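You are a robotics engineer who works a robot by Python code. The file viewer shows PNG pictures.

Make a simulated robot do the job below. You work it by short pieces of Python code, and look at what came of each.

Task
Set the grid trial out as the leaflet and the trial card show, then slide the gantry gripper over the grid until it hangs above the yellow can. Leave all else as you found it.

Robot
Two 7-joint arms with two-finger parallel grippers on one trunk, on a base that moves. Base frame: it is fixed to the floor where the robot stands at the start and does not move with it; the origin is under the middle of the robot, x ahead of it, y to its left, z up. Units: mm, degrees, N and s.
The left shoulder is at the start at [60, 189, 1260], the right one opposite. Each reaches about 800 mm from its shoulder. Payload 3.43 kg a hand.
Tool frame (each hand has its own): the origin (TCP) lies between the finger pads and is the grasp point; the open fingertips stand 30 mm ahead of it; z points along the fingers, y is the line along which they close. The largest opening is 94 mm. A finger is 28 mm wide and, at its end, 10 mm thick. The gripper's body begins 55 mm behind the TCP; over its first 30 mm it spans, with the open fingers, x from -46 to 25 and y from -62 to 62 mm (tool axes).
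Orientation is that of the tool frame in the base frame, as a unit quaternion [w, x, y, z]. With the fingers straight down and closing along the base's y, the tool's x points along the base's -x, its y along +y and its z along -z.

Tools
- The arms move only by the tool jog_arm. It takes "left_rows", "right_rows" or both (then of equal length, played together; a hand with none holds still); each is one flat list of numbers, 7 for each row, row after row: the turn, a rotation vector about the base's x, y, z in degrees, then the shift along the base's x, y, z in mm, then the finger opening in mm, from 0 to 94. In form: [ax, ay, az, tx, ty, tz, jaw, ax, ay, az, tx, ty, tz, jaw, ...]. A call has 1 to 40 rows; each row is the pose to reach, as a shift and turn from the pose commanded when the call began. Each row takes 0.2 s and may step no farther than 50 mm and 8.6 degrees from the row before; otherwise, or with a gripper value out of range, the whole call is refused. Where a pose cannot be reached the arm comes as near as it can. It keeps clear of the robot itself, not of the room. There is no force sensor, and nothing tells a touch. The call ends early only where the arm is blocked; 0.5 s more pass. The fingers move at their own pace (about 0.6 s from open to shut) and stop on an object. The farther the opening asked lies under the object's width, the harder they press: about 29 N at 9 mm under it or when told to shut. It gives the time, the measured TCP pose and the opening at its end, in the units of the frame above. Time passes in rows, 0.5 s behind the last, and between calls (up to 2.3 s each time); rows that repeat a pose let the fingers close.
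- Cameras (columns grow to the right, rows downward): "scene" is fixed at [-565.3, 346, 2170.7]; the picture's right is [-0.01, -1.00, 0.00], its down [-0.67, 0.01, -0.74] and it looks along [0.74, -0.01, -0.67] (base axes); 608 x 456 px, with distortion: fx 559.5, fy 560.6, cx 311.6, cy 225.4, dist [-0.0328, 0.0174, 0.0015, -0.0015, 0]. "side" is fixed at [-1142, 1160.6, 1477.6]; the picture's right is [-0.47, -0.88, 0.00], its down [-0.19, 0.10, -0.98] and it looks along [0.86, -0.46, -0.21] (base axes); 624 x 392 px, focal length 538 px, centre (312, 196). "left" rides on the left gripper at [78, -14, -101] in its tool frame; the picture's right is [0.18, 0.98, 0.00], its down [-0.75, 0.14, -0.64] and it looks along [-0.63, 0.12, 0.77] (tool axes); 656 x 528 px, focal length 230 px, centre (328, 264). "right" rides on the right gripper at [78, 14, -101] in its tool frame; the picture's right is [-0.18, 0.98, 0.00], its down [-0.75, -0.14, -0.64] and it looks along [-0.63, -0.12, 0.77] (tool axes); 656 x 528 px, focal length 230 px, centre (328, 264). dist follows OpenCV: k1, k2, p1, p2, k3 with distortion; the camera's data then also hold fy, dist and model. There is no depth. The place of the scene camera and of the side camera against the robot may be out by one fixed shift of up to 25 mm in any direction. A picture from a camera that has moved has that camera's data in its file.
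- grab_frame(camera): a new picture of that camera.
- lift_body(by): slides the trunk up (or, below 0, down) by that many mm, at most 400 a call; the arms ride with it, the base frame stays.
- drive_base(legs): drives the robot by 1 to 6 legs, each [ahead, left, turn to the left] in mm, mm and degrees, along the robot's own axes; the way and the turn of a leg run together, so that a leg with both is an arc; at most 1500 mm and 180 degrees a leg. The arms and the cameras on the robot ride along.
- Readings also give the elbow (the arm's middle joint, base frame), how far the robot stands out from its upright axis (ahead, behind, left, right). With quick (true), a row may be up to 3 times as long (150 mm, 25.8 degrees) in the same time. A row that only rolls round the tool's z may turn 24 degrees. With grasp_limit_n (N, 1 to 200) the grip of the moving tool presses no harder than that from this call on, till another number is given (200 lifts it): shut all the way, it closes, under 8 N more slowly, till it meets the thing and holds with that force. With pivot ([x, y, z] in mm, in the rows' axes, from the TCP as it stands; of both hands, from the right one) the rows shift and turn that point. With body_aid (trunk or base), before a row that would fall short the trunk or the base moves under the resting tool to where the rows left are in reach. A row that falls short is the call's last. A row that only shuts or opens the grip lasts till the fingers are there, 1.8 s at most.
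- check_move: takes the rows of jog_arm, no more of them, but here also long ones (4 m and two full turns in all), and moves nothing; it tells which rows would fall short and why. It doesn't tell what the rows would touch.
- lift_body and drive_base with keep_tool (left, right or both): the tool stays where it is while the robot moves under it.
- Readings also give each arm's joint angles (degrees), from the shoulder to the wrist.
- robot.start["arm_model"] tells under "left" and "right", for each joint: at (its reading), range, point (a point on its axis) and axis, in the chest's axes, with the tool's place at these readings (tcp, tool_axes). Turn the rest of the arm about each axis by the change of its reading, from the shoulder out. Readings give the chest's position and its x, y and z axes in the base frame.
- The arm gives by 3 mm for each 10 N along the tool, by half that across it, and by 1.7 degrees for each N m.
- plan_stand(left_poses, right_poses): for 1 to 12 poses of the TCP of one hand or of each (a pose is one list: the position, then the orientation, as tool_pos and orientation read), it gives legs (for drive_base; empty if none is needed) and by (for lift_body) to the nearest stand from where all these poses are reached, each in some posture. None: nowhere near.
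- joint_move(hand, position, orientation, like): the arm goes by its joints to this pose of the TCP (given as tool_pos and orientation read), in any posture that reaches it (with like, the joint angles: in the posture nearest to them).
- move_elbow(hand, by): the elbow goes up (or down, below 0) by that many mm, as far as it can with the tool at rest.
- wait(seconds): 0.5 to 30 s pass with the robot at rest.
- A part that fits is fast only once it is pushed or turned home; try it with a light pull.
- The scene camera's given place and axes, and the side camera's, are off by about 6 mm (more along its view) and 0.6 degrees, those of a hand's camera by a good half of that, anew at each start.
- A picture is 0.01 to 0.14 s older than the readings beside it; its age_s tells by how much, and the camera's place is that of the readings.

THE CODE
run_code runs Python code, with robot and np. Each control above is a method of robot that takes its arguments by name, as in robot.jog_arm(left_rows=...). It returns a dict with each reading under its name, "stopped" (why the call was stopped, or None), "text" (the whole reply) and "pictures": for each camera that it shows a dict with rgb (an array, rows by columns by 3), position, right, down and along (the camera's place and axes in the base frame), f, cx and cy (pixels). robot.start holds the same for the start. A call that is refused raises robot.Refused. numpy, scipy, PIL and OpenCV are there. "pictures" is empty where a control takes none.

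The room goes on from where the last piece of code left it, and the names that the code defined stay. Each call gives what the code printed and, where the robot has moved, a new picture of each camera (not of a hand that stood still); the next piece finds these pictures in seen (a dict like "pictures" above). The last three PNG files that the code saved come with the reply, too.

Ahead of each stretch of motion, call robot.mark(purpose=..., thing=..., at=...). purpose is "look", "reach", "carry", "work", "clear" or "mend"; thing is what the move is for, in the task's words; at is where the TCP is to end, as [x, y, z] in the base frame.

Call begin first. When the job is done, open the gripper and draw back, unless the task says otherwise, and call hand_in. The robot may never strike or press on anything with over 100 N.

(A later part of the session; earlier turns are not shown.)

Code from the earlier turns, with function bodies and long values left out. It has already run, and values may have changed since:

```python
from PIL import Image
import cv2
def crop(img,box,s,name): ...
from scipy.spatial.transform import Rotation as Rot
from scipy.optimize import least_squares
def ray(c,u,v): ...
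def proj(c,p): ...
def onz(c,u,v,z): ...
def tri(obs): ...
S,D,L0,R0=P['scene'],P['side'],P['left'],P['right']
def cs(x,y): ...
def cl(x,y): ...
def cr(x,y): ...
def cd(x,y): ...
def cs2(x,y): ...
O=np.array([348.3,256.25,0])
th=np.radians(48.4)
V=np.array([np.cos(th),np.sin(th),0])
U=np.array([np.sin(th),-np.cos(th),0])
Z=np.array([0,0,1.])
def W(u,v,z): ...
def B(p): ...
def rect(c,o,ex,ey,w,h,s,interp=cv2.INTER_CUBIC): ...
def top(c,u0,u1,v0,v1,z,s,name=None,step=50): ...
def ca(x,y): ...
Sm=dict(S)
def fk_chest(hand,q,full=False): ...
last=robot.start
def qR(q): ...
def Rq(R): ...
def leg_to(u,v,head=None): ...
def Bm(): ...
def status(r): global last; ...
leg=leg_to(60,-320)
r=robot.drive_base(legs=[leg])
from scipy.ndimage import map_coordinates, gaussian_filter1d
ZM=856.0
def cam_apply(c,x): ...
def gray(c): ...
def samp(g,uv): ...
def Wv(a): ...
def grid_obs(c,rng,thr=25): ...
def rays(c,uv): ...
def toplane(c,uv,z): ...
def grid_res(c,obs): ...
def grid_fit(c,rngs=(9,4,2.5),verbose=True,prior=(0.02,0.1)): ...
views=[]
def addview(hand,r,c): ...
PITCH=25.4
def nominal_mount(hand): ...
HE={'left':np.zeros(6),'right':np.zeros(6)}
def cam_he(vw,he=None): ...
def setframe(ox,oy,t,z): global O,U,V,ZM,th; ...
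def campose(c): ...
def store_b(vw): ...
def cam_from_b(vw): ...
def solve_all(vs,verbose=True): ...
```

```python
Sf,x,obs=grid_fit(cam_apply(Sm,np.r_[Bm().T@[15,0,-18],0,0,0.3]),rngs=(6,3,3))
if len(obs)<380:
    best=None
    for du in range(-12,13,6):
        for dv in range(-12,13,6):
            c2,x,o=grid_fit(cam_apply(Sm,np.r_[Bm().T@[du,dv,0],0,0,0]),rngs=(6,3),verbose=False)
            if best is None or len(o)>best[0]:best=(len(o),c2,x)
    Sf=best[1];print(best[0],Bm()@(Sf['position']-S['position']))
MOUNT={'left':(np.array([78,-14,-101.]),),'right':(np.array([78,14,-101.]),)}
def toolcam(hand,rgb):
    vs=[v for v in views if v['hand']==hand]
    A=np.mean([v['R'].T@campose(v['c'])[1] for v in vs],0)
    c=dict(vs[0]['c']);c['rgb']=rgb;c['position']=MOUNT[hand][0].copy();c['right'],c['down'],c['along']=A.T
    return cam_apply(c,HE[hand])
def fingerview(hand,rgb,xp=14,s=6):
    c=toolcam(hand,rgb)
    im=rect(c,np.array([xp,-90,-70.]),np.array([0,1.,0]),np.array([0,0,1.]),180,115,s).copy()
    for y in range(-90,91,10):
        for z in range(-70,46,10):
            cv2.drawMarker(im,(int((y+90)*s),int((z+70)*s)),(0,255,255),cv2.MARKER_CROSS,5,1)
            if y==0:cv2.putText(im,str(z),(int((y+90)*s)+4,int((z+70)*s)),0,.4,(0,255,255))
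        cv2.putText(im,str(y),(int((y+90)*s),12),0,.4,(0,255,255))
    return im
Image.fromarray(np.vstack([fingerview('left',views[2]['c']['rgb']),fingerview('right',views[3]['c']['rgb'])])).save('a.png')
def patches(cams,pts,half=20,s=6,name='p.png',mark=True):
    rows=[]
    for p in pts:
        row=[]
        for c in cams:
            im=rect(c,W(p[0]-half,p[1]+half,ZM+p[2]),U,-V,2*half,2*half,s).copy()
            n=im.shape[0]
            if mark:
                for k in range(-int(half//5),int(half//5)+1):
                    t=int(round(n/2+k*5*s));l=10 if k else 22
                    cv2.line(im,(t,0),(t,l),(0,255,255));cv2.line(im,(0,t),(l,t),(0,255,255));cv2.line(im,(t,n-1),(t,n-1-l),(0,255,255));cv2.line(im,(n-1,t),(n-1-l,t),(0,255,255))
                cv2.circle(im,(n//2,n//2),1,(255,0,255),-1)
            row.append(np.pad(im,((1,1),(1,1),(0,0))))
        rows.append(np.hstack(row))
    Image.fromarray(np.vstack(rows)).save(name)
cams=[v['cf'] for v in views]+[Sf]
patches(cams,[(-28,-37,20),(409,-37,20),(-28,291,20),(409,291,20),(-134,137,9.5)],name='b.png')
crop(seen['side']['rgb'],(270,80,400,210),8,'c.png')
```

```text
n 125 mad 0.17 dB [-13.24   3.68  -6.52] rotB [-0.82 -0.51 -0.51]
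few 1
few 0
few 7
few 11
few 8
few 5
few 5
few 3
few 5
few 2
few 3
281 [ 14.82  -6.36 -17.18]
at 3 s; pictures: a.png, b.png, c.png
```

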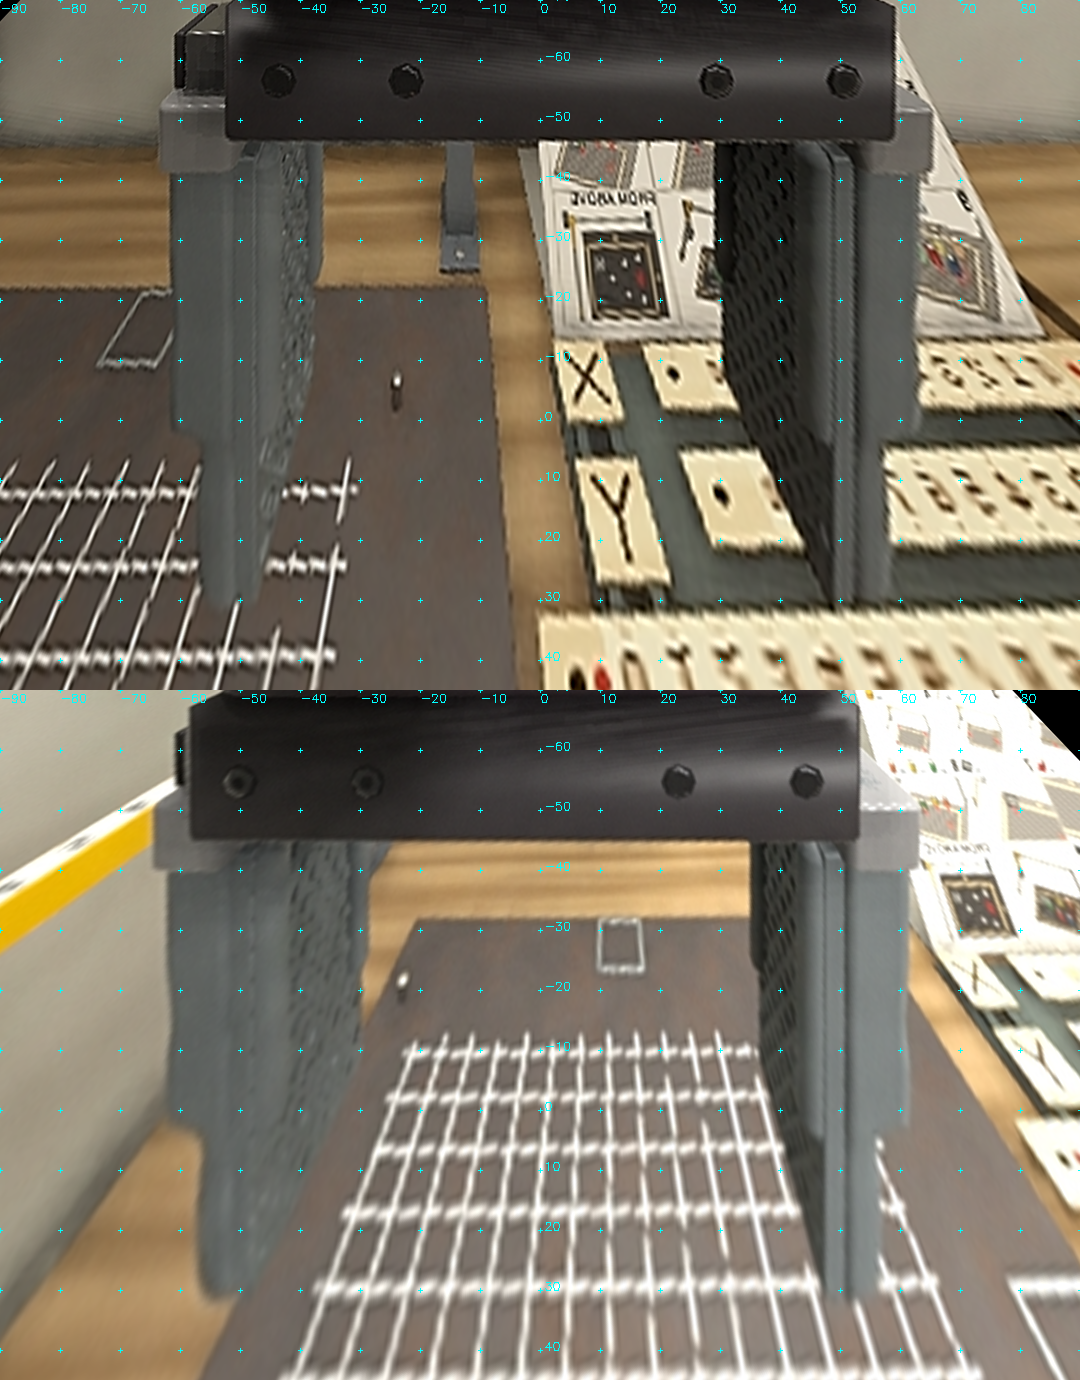

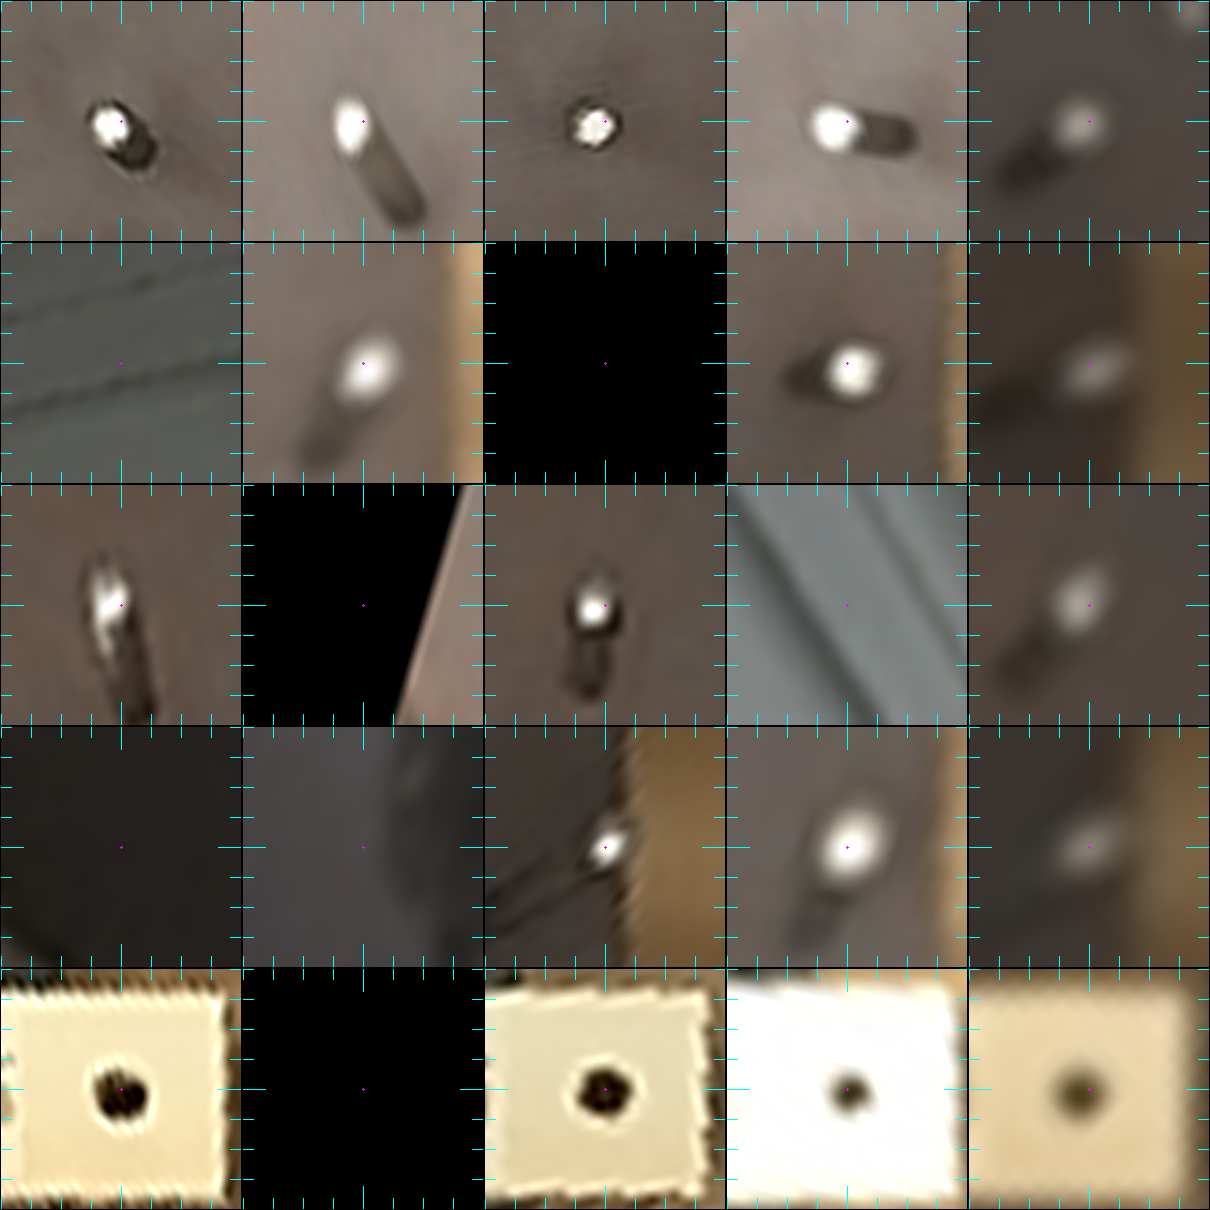

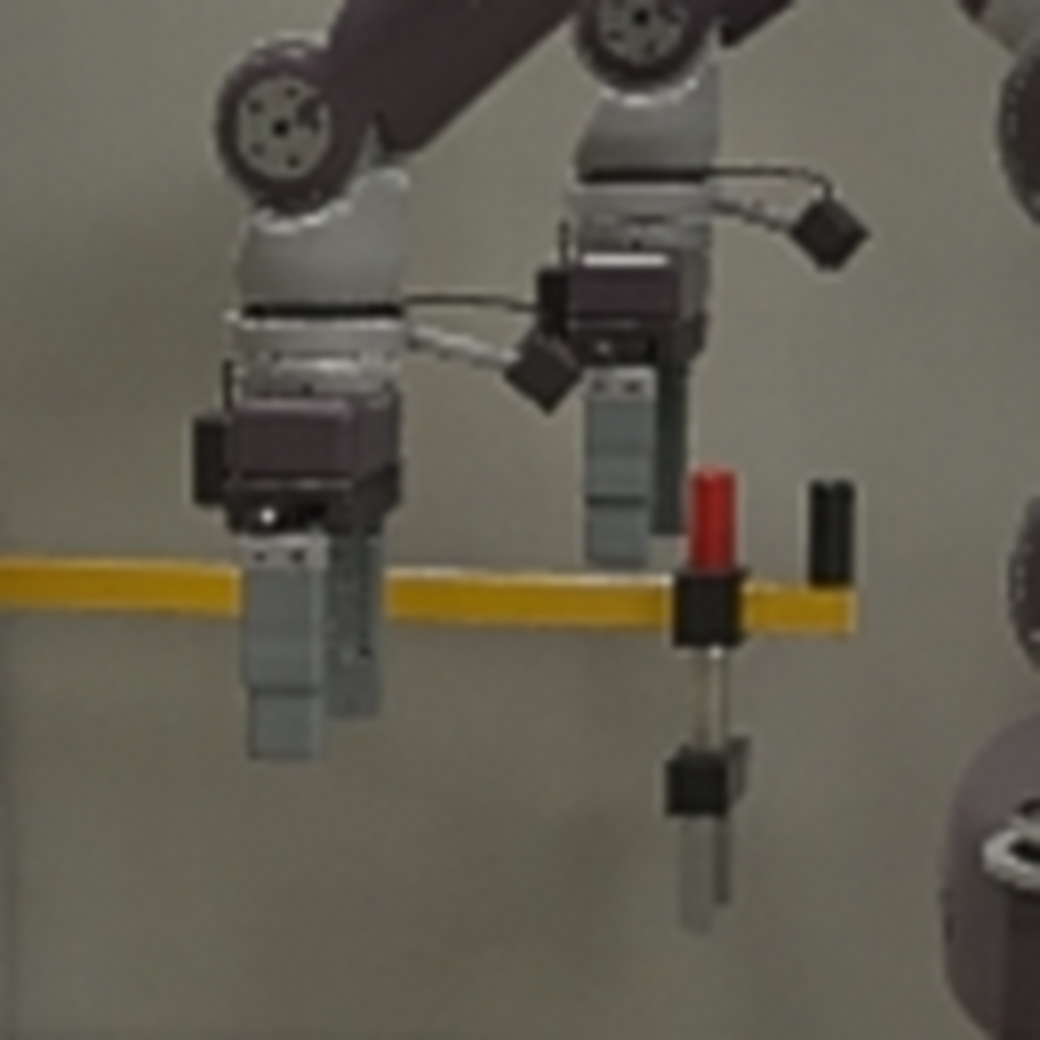

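```python
from scipy.spatial.transform import Slerp
from scipy.ndimage import uniform_filter1d
def Rdown(psi,tilt=0,side=0):
    # bench-frame orientation; psi = heading of -x_tool, tilt leans the fingers toward -x_tool
    a=np.radians(psi);x=-np.array([np.cos(a),np.sin(a),0]);z=np.array([0,0,-1.]);y=np.cross(z,x)
    return np.array([x,y,z]).T@Rot.from_euler('y',-tilt,degrees=True).as_matrix()@Rot.from_euler('x',side,degrees=True).as_matrix()
def Bh(p):return B(p)-[0,0,ZM]
def Wh(p):return W(p[0],p[1],p[2]+ZM)
def readpose(hand,r=None):
    r=last if r is None else r
    return Bh(r[hand+'_tool_pos']),Bm()@qR(r[hand+'_orientation'])
cur={}
def tool_from_cam(hand,c):
    p,A=campose(c);pt,At=campose(toolcam(hand,None));R=A@At.T
    return Bh(p-R@pt),Bm()@R
def path_rows(p0,R0,j0,wps,smooth=2.0,maxrows=40):
    # wps: (pos,R,jaw,mm per row[,deg per row])
    Ps=[np.array(p0,float)];Rs=[R0];Js=[j0];T=[0]
    for w in wps:
        p=Ps[-1] if w[0] is None else np.array(w[0],float);R=Rs[-1] if w[1] is None else w[1];j=Js[-1] if w[2] is None else w[2]
        v=w[3] if len(w)>3 else 44;wd=w[4] if len(w)>4 else 8
        ang=np.degrees(Rot.from_matrix(R@Rs[-1].T).magnitude())
        T.append(T[-1]+max(np.linalg.norm(p-Ps[-1])/v,ang/wd,abs(j-Js[-1])/35,0.05));Ps.append(p);Rs.append(R);Js.append(j)
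    T=np.array(T);n=int(np.ceil(T[-1]+smooth));K=20
    T=T*(n-smooth)/T[-1]
    t=np.arange(-int(smooth*K)-K,(n+2)*K+1)/K-smooth/2;tc=np.clip(t,0,T[-1])
    Pd=np.array([np.interp(tc,T,np.array(Ps)[:,k]) for k in range(3)]).T;Jd=np.interp(tc,T,Js)
    Q=Slerp(T,Rot.from_matrix(np.array(Rs)))(tc).as_quat()
    for i in range(1,len(Q)):
        if Q[i]@Q[i-1]<0:Q[i]*=-1
    w=int(smooth*K)+1
    Pd=uniform_filter1d(Pd,w,axis=0,mode='nearest');Q=uniform_filter1d(Q,w,axis=0,mode='nearest');Jd=uniform_filter1d(Jd,w,mode='nearest')
    idx=int(smooth*K)+K+K*np.arange(1,n+1)
    out=[(Pd[i],Rot.from_quat(Q[i]).as_matrix(),Jd[i]) for i in idx]
    out[-1]=(Ps[-1],Rs[-1],Js[-1]);return out
def flat(p0,R0,poses):
    f=[]
    for p,R,j in poses:
        f+=[round(float(a),3) for a in np.r_[Bm().T@np.degrees(Rot.from_matrix(R@R0.T).as_rotvec()),Bm().T@(p-p0),np.clip(j,0,94)]]
    return f
def build(left=None,right=None,smooth=2.0):
    pl={h:path_rows(*cur[h],w,smooth) for h,w in (('left',left),('right',right)) if w}
    n=max(len(v) for v in pl.values())
    for h in pl:pl[h]+=[pl[h][-1]]*(n-len(pl[h]))
    return pl,n
def check(left=None,right=None,smooth=2.0):
    pl,n=build(left,right,smooth);st=int(np.ceil(n/40))
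    r=robot.check_move(**{h+'_rows':flat(cur[h][0],cur[h][1],pl[h][(n-1)%st::st]) for h in pl});print(n,r['text'][:900]);return r
def go(left=None,right=None,smooth=2.0,quiet=False,**kw):
    pl,n=build(left,right,smooth)
    for s in range(0,n,40):
        r=robot.jog_arm(**{h+'_rows':flat(cur[h][0],cur[h][1],pl[h][s:s+40]) for h in pl},**kw)
        for h in pl:cur[h]=pl[h][s:s+40][-1]
        if r['stopped']:break
    global last;last=r
    if not quiet or r['stopped']:status(r)
    for h in pl:
        e=readpose(h)[0]-cur[h][0]
        if not quiet or abs(e).max()>3:print(h,'rows',n,'read-cmd',e)
    return r
def mark(purpose,thing,p):robot.mark(purpose=purpose,thing=thing,at=[round(float(a),1) for a in Wh(p)])
def snap(hand,n=1):
    c=robot.grab_frame(camera=hand)['pictures'][hand]
    if n>1:c['rgb']=np.mean([c['rgb']]+[robot.grab_frame(camera=hand)['pictures'][hand]['rgb'] for i in range(n-1)],0).round().astype(np.uint8)
    if hand=='scene':
        c2=dict(Sf);c2['rgb']=c['rgb'];return c2
    if hand=='side':return c
    vw=dict(hand=hand,c=c,pos=np.array(last[hand+'_tool_pos']),R=qR(last[hand+'_orientation']),r={k:v for k,v in last.items() if k!='pictures'})
    vw['cf']=cam_he(vw);return vw
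for h,i in (('left',2),('right',3)):
    p,R=tool_from_cam(h,views[i]['cf']);print(h,p,readpose(h)[0],np.degrees(Rot.from_matrix(R@readpose(h)[1].T).as_rotvec()))
    cur[h]=((p+readpose(h)[0])/2,readpose(h)[1],94)
Lw=[((-290,130,170),Rdown(170),44),((-306,136.5,105),Rdown(180),44,30)]
Rw=[((370,-50,388),Rdown(65),20)]
r=check(Lw+[((-306,136.5,33),None,None),((-306,136.5,130),None,None),((238,-37.5,100),None,None),((238,-37.5,30),None,None)],Rw)
print(r.keys())
```

```text
left [-84.72  70.96 349.48] [-85.22  69.12 350.76] [ 0.01 -0.02  0.02]
right [215.53  -6.04 389.65] [215.86  -5.4  389.56] [-0.06  0.02  0.04]
33 every row is in reach
dict_keys(['stopped', 'text', 'every row is in reach', 'pictures'])
at 3 s; pictures: scene, side
```

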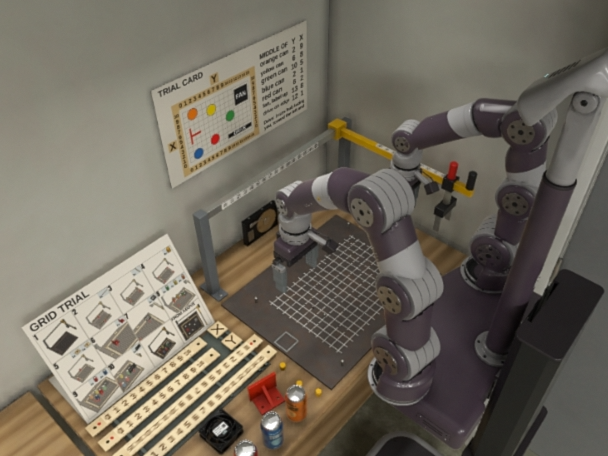

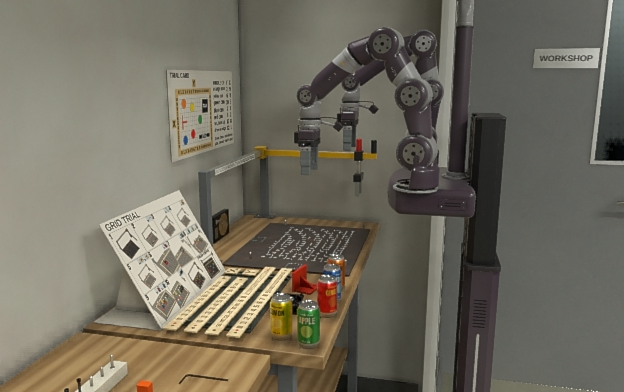

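```python
mark('reach','long slat',(-306,136.5,33))
go(Lw,Rw)
vl=snap('left',4);vr=snap('right',4)
vr['cf'],vr['x'],vr['obs']=grid_fit(vr['cf'],rngs=(4,2.5));store_b(vr);views.append(vr)
top(vl['cf'],-590,-190,-30,350,ZM+9.5,3.4,'a.png')
vA=vl
```

```text
stopped None t 7.1 robot [  55.93 -319.17] 48.7 chest z 1260.3
left [-305.19  136.48  961.4 ] psi -179.99 z [  -0.3    0.1 -100. ] w 45.0 [23.3, 46.7, 22.2, 84.0, -0.5, 27.0, 66.8]
right [ 370.96  -49.98 1244.9 ] psi 65.02 z [  -0.1   -0.2 -100. ] w 20.0 [31.6, -9.8, 6.5, 128.4, 0.0, 55.0, -6.3]
left rows 15 read-cmd [ 0.81 -0.02  0.06]
right rows 15 read-cmd [0.96 0.02 0.56]
n 961 mad 0.07 dB [ 1.38 -0.03  0.38] rotB [-0.05 -0.02  0.  ]
at 7 s; pictures: scene, right, left, side, a.png
```

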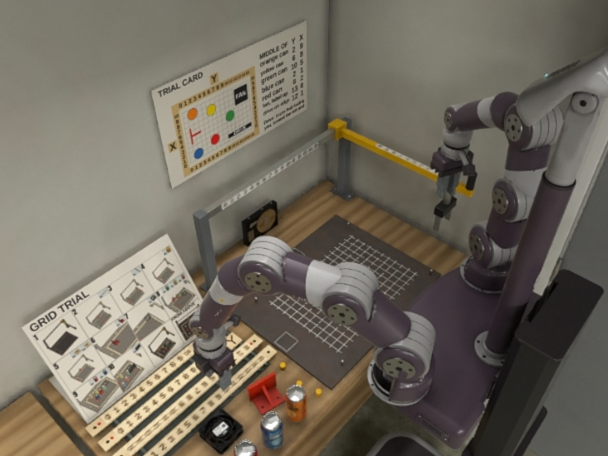

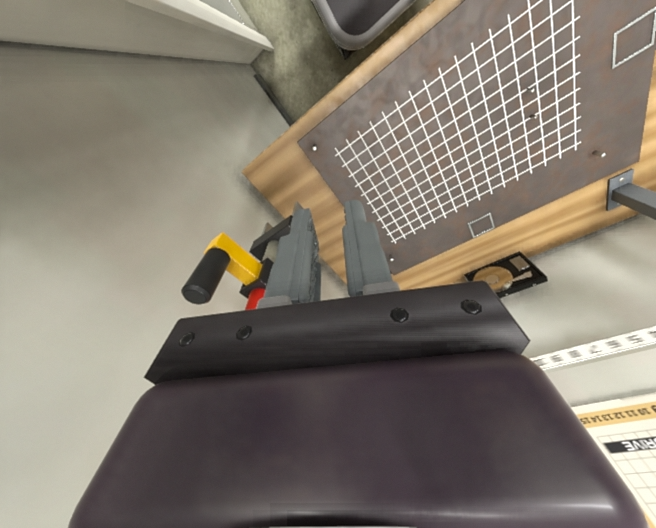

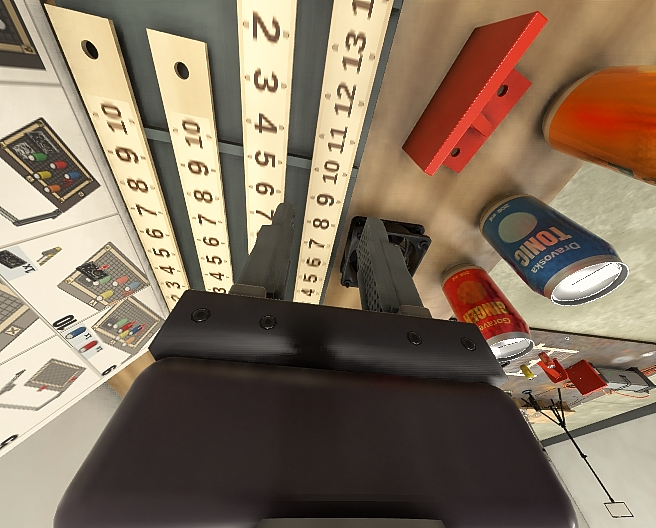

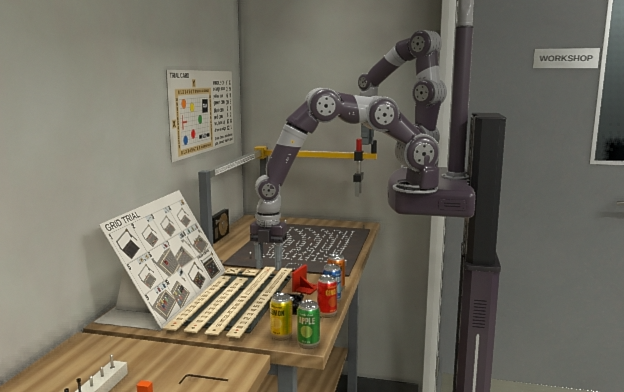

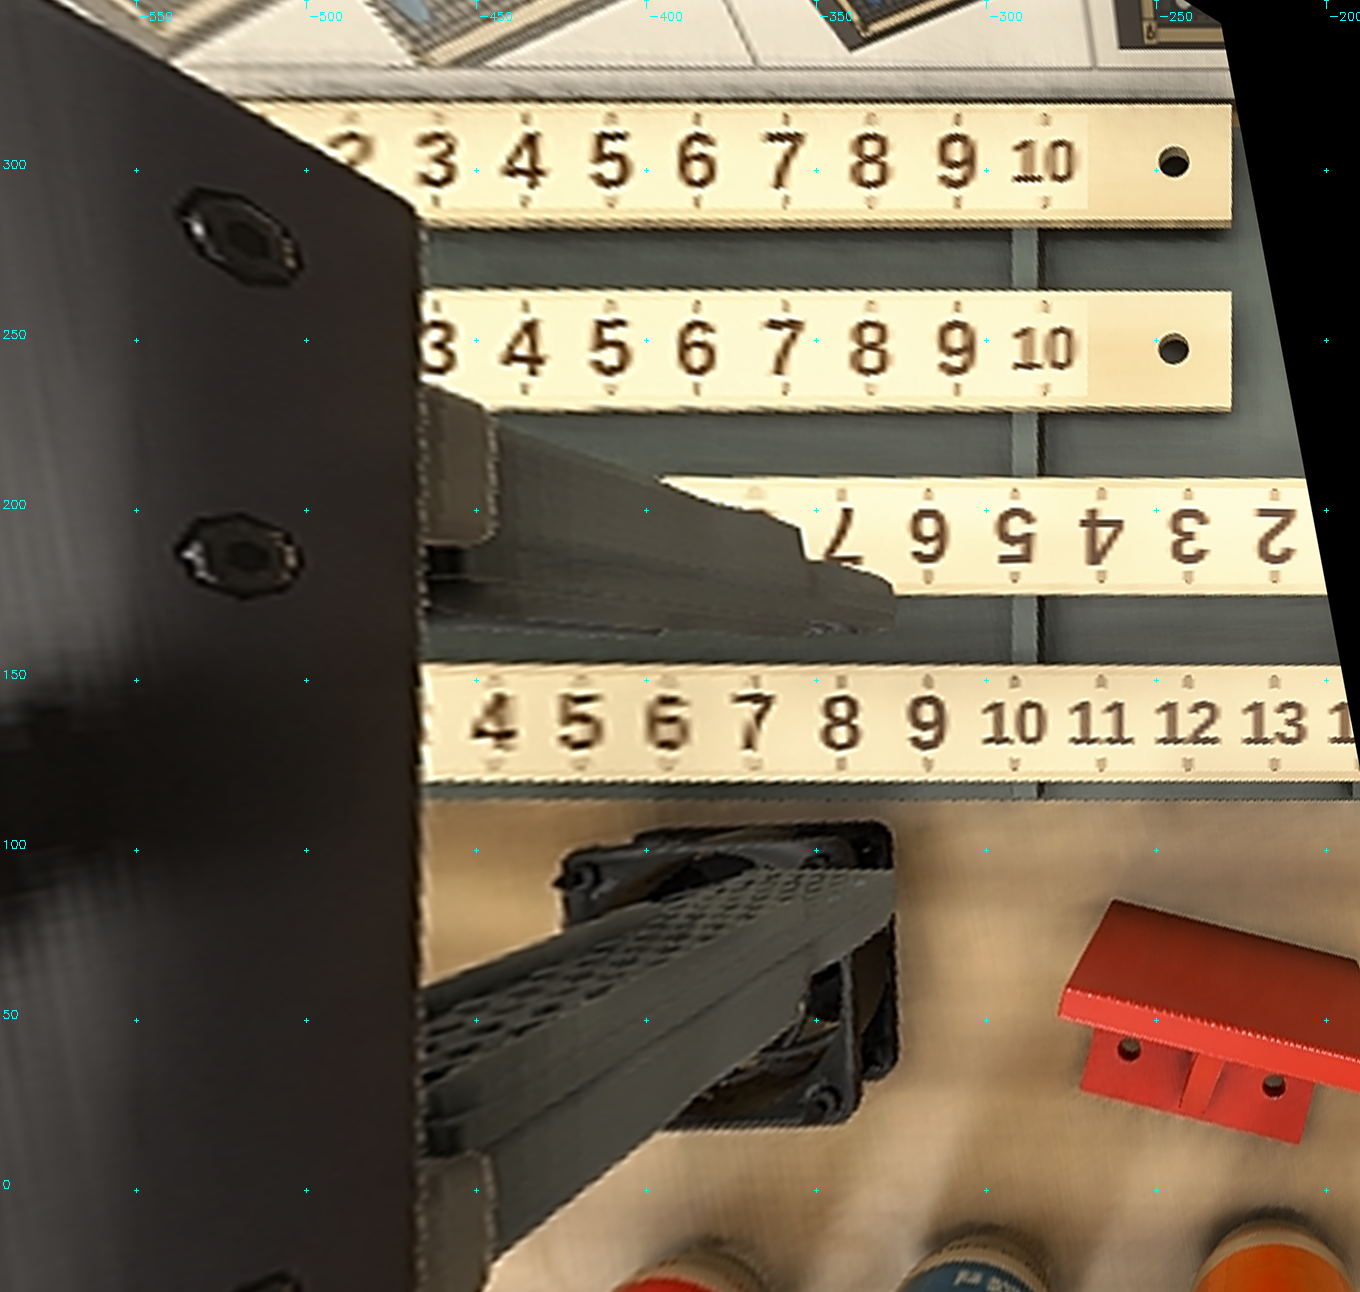

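```python
LE=dict(o=Wh((-585,489,266)),ex=U,ey=-(V*np.sin(np.radians(30))+Z*np.cos(np.radians(30))))
def leaf(c,x0=0,x1=430,y0=90,y1=315,s=3.4):
    return rect(c,LE['o']+x0*LE['ex']+y0*LE['ey'],LE['ex'],LE['ey'],x1-x0,y1-y0,s)
Image.fromarray(leaf(vA['cf'])).save('a.png')
Image.fromarray(fingerview('left',vA['c']['rgb'])).save('b.png')
print(tool_from_cam('left',vA['cf'])[0],readpose('left')[0],cur['left'][0])
```

```text
[-306.61  137.77  107.32] [-305.19  136.48  105.06] [-306.   136.5  105. ]
at 7 s; pictures: a.png, b.png
```

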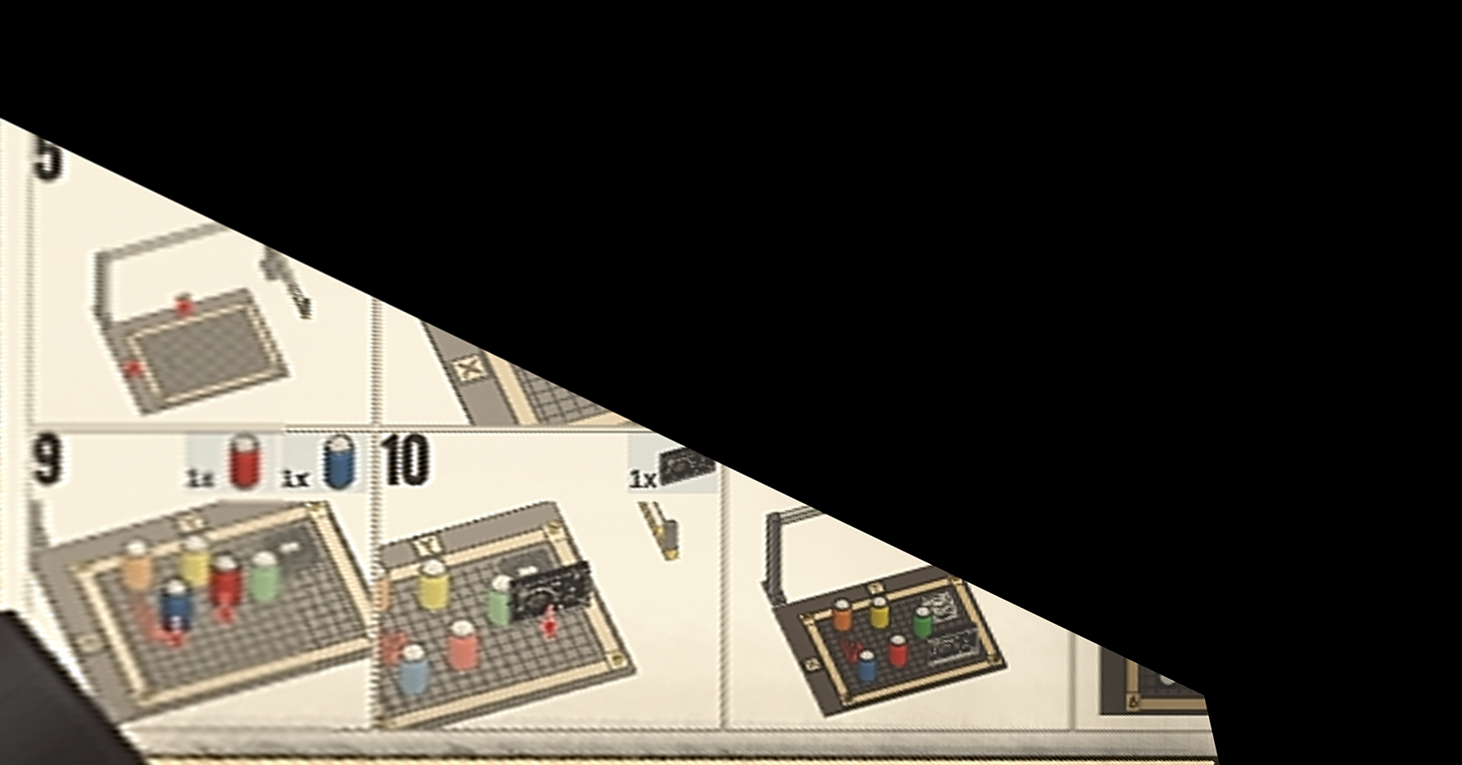

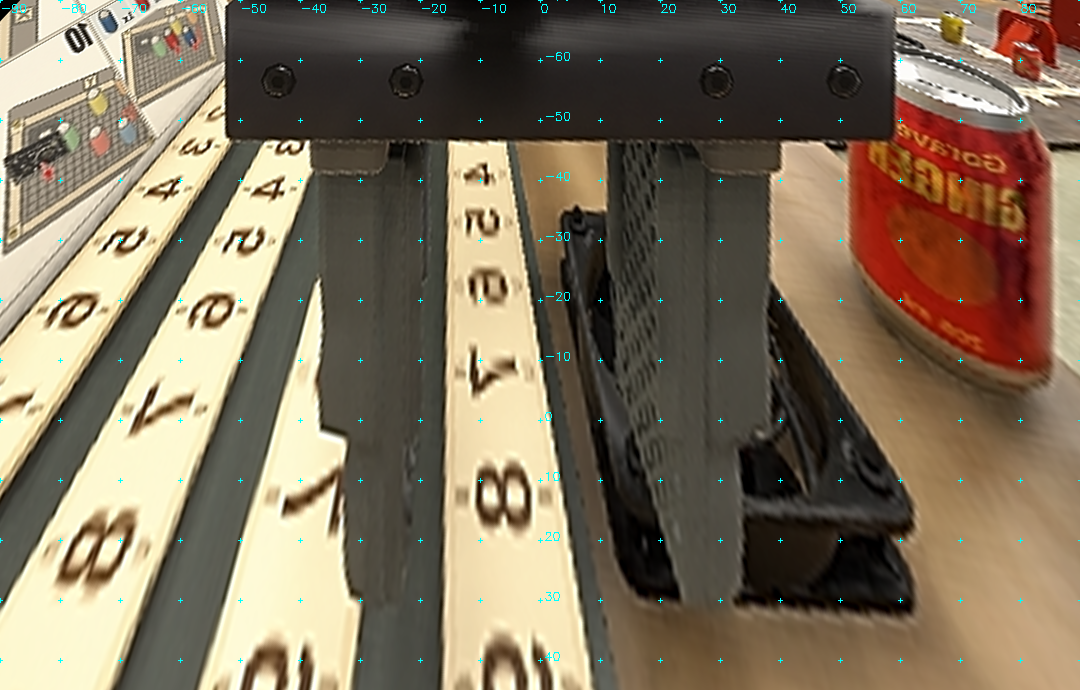

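```python
go([((-309.5,136.7,50),None,44,30),((-309.5,136.7,32),None,44,12)],smooth=1.5)
v1=snap('left')
go([(None,None,22)],smooth=0.5)
v2=snap('left')
Image.fromarray(np.vstack([fingerview('left',v1['c']['rgb']),fingerview('left',v2['c']['rgb'])])).save('a.png')
```

```text
stopped None t 8.5 robot [  55.93 -319.17] 48.7 chest z 1260.3
left [-307.92  137.    889.  ] psi -179.99 z [  -0.4   -0.1 -100. ] w 45.0 [23.8, 58.1, 23.4, 76.3, -0.6, 22.1, 66.4]
right [ 370.81  -50.11 1244.9 ] psi 65.02 z [  -0.1   -0.2 -100. ] w 20.0 [31.6, -9.8, 6.5, 128.4, 0.0, 55.0, -6.3]
left rows 5 read-cmd [1.58 0.3  0.66]
stopped None t 9.6 robot [  55.93 -319.17] 48.7 chest z 1260.3
left [-307.7  137.2  889.2] psi -179.99 z [   0.    0. -100.] w 32.8 [23.9, 58.0, 23.4, 76.3, -0.2, 22.1, 66.0]
right [ 370.82  -49.97 1244.9 ] psi 65.02 z [  -0.2   -0.3 -100. ] w 20.0 [31.6, -9.8, 6.5, 128.4, 0.0, 55.0, -6.3]
left rows 2 read-cmd [1.8  0.5  0.86]
at 10 s; pictures: scene, left, side, a.png
```

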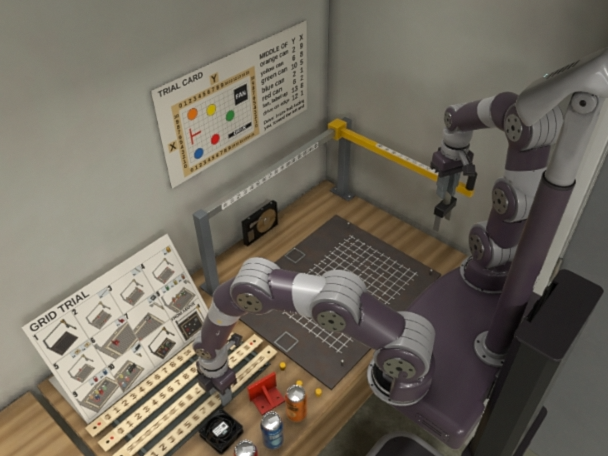

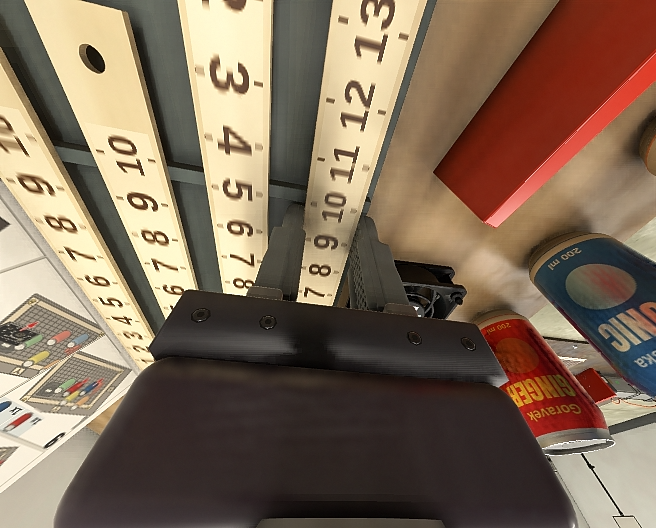

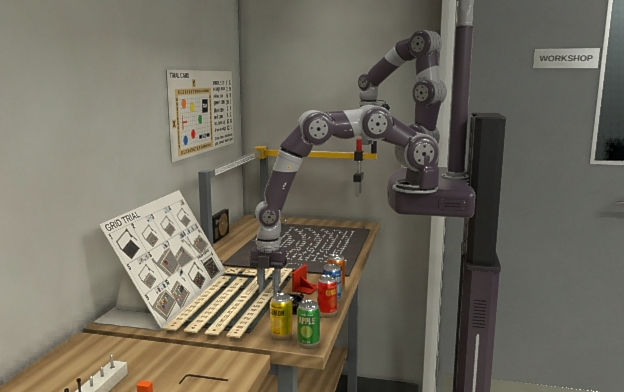

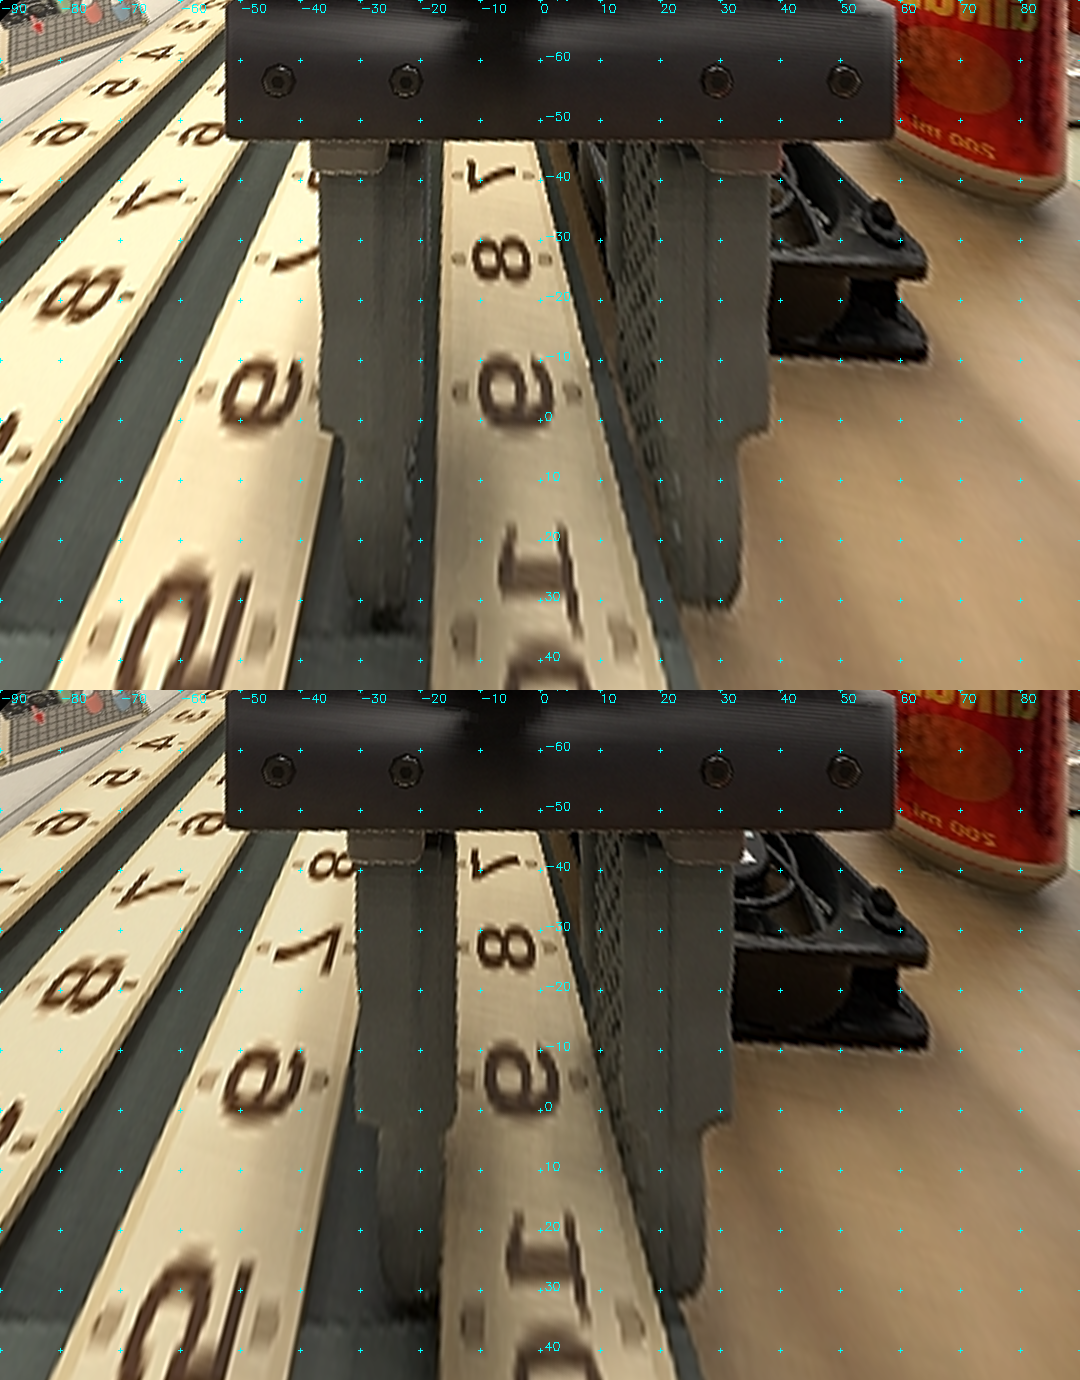

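```python
mark('carry','long slat',(236,-37.5,30))
go([((-309.5,136.7,44),None,None,12),((-290,136.7,88),None,None,30)],smooth=1.5)
v3=snap('left',3)
def toolview(hand,rgb,zp,x0=-75,x1=105,y0=-40,y1=40,s=7):
    c=toolcam(hand,rgb)
    im=rect(c,np.array([x0,y0,zp]),np.array([1.,0,0]),np.array([0,1.,0]),x1-x0,y1-y0,s).copy()
    for x in range(int(np.ceil(x0/10))*10,x1+1,10):
        cv2.putText(im,str(x),(int((x-x0)*s),12),0,.4,(0,255,255))
        for y in range(int(np.ceil(y0/10))*10,y1+1,10):
            cv2.drawMarker(im,(int((x-x0)*s),int((y-y0)*s)),(0,255,255) if (x and y) else (255,0,255),cv2.MARKER_CROSS,5,1)
    for y in range(int(np.ceil(y0/10))*10,y1+1,10):cv2.putText(im,str(y),(2,int((y-y0)*s)),0,.4,(0,255,255))
    return im
Image.fromarray(np.vstack([toolview('left',v['c']['rgb'],23.6) for v in (v2,v3)])).save('a.png')
```

```text
stopped None t 11.0 robot [  55.93 -319.17] 48.7 chest z 1260.3
left [-289.33  135.18  946.4 ] psi -179.99 z [   0.    0. -100.] w 32.8 [21.6, 47.8, 23.8, 83.8, -0.1, 24.5, 68.1]
right [ 370.97  -49.7  1244.8 ] psi 65.02 z [  -0.2   -0.3 -100. ] w 20.0 [31.6, -9.7, 6.5, 128.4, 0.0, 55.0, -6.3]
left rows 5 read-cmd [ 0.67 -1.52  2.06]
at 11 s; pictures: scene, left, side, a.png
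```

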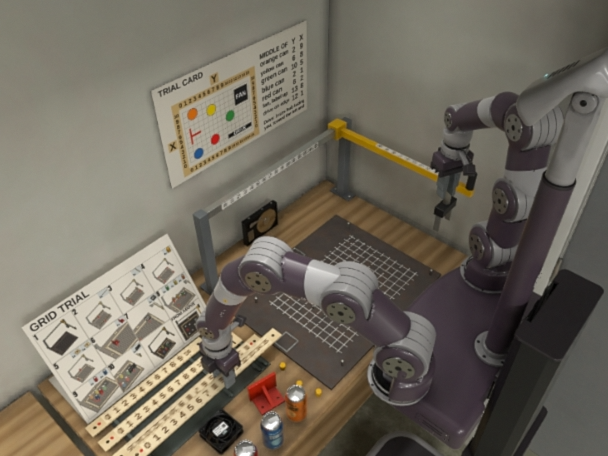

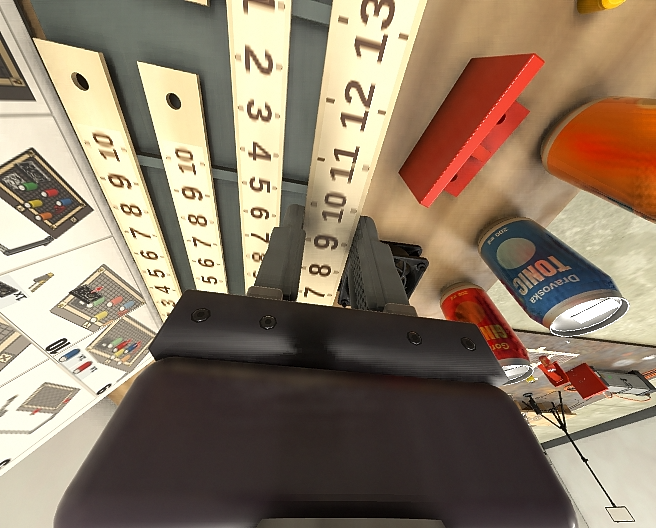

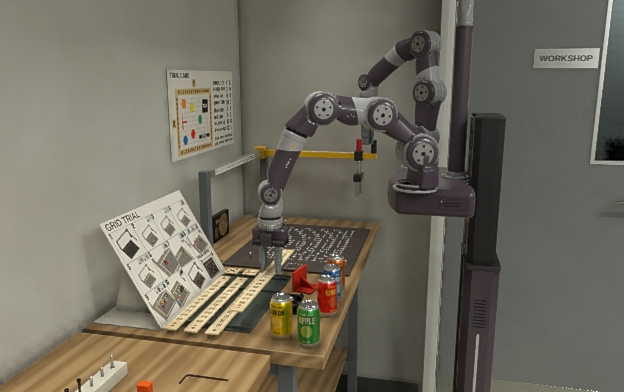

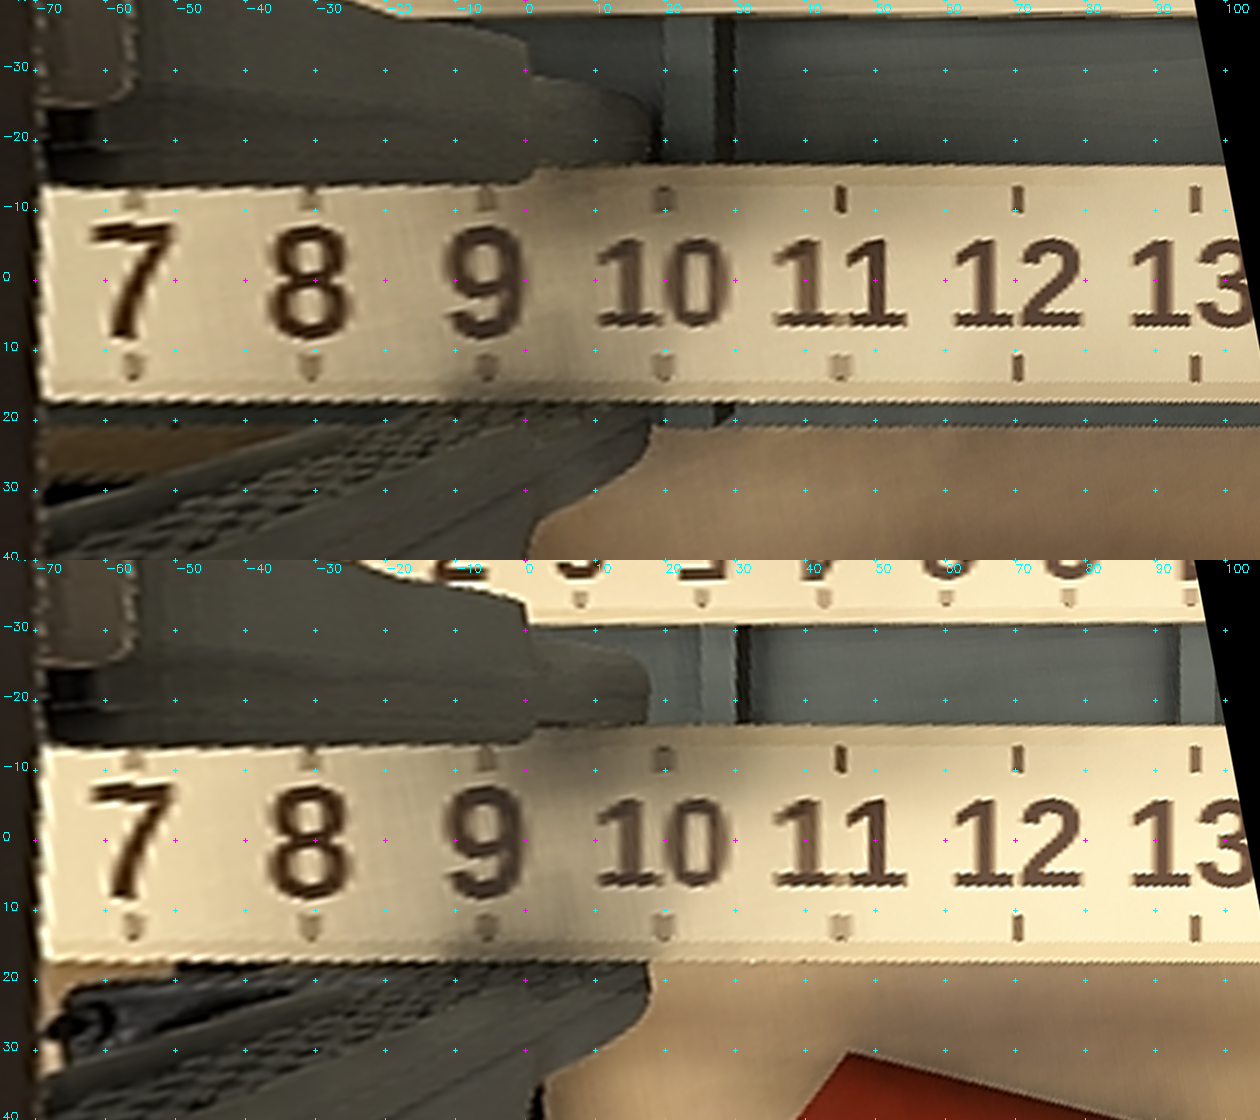

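```python
go([((-240,136,100),None,None,40),((60,122,98),None,None,44),((205,15,80),None,None,40),((234.3,-37.3,57),None,None,25)],smooth=2.5)
def measure(hand,n=3,rngs=(5,2.5),add=True,prior=(0.02,0.1)):
    vw=snap(hand,n);vw['cf'],vw['x'],vw['obs']=grid_fit(vw['cf'],rngs=rngs,prior=prior);store_b(vw)
    if add:views.append(vw)
    p,R=tool_from_cam(hand,vw['cf']);vw['tp'],vw['tR']=p,R
    print('vision TCP',p,'vis-cmd',p-cur[hand][0],'rot vis-cmd',np.degrees(Rot.from_matrix(R@cur[hand][1].T).as_rotvec()),'rot vis-read',np.degrees(Rot.from_matrix(R@readpose(hand)[1].T).as_rotvec()))
    return vw
v4=measure('left')
top(v4['cf'],120,420,-70,150,ZM,4.5,'a.png',step=None)
```

```text
stopped None t 15.1 robot [  55.93 -319.17] 48.7 chest z 1259.3
left [235.56 -38.59 915.1 ] psi -179.99 z [  -0.3    0.1 -100. ] w 32.8 [-59.3, 52.4, 25.6, 78.9, -0.3, 23.2, 149.2]
right [ 370.88  -51.25 1244.6 ] psi 65.02 z [  -0.4   -0.2 -100. ] w 20.0 [31.5, -9.8, 6.5, 128.4, 0.0, 55.0, -6.1]
left rows 18 read-cmd [ 1.26 -1.29  1.76]
n 493 mad 0.04 dB [-0.21 -0.37 -0.33] rotB [ 0.07  0.01 -0.03]
vision TCP [234.19 -37.54  57.77] vis-cmd [-0.11 -0.24  0.77] rot vis-cmd [ 0.1   0.19 -0.05] rot vis-read [ 0.04  0.04 -0.06]
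at 15 s; pictures: scene, left, side, a.png
```

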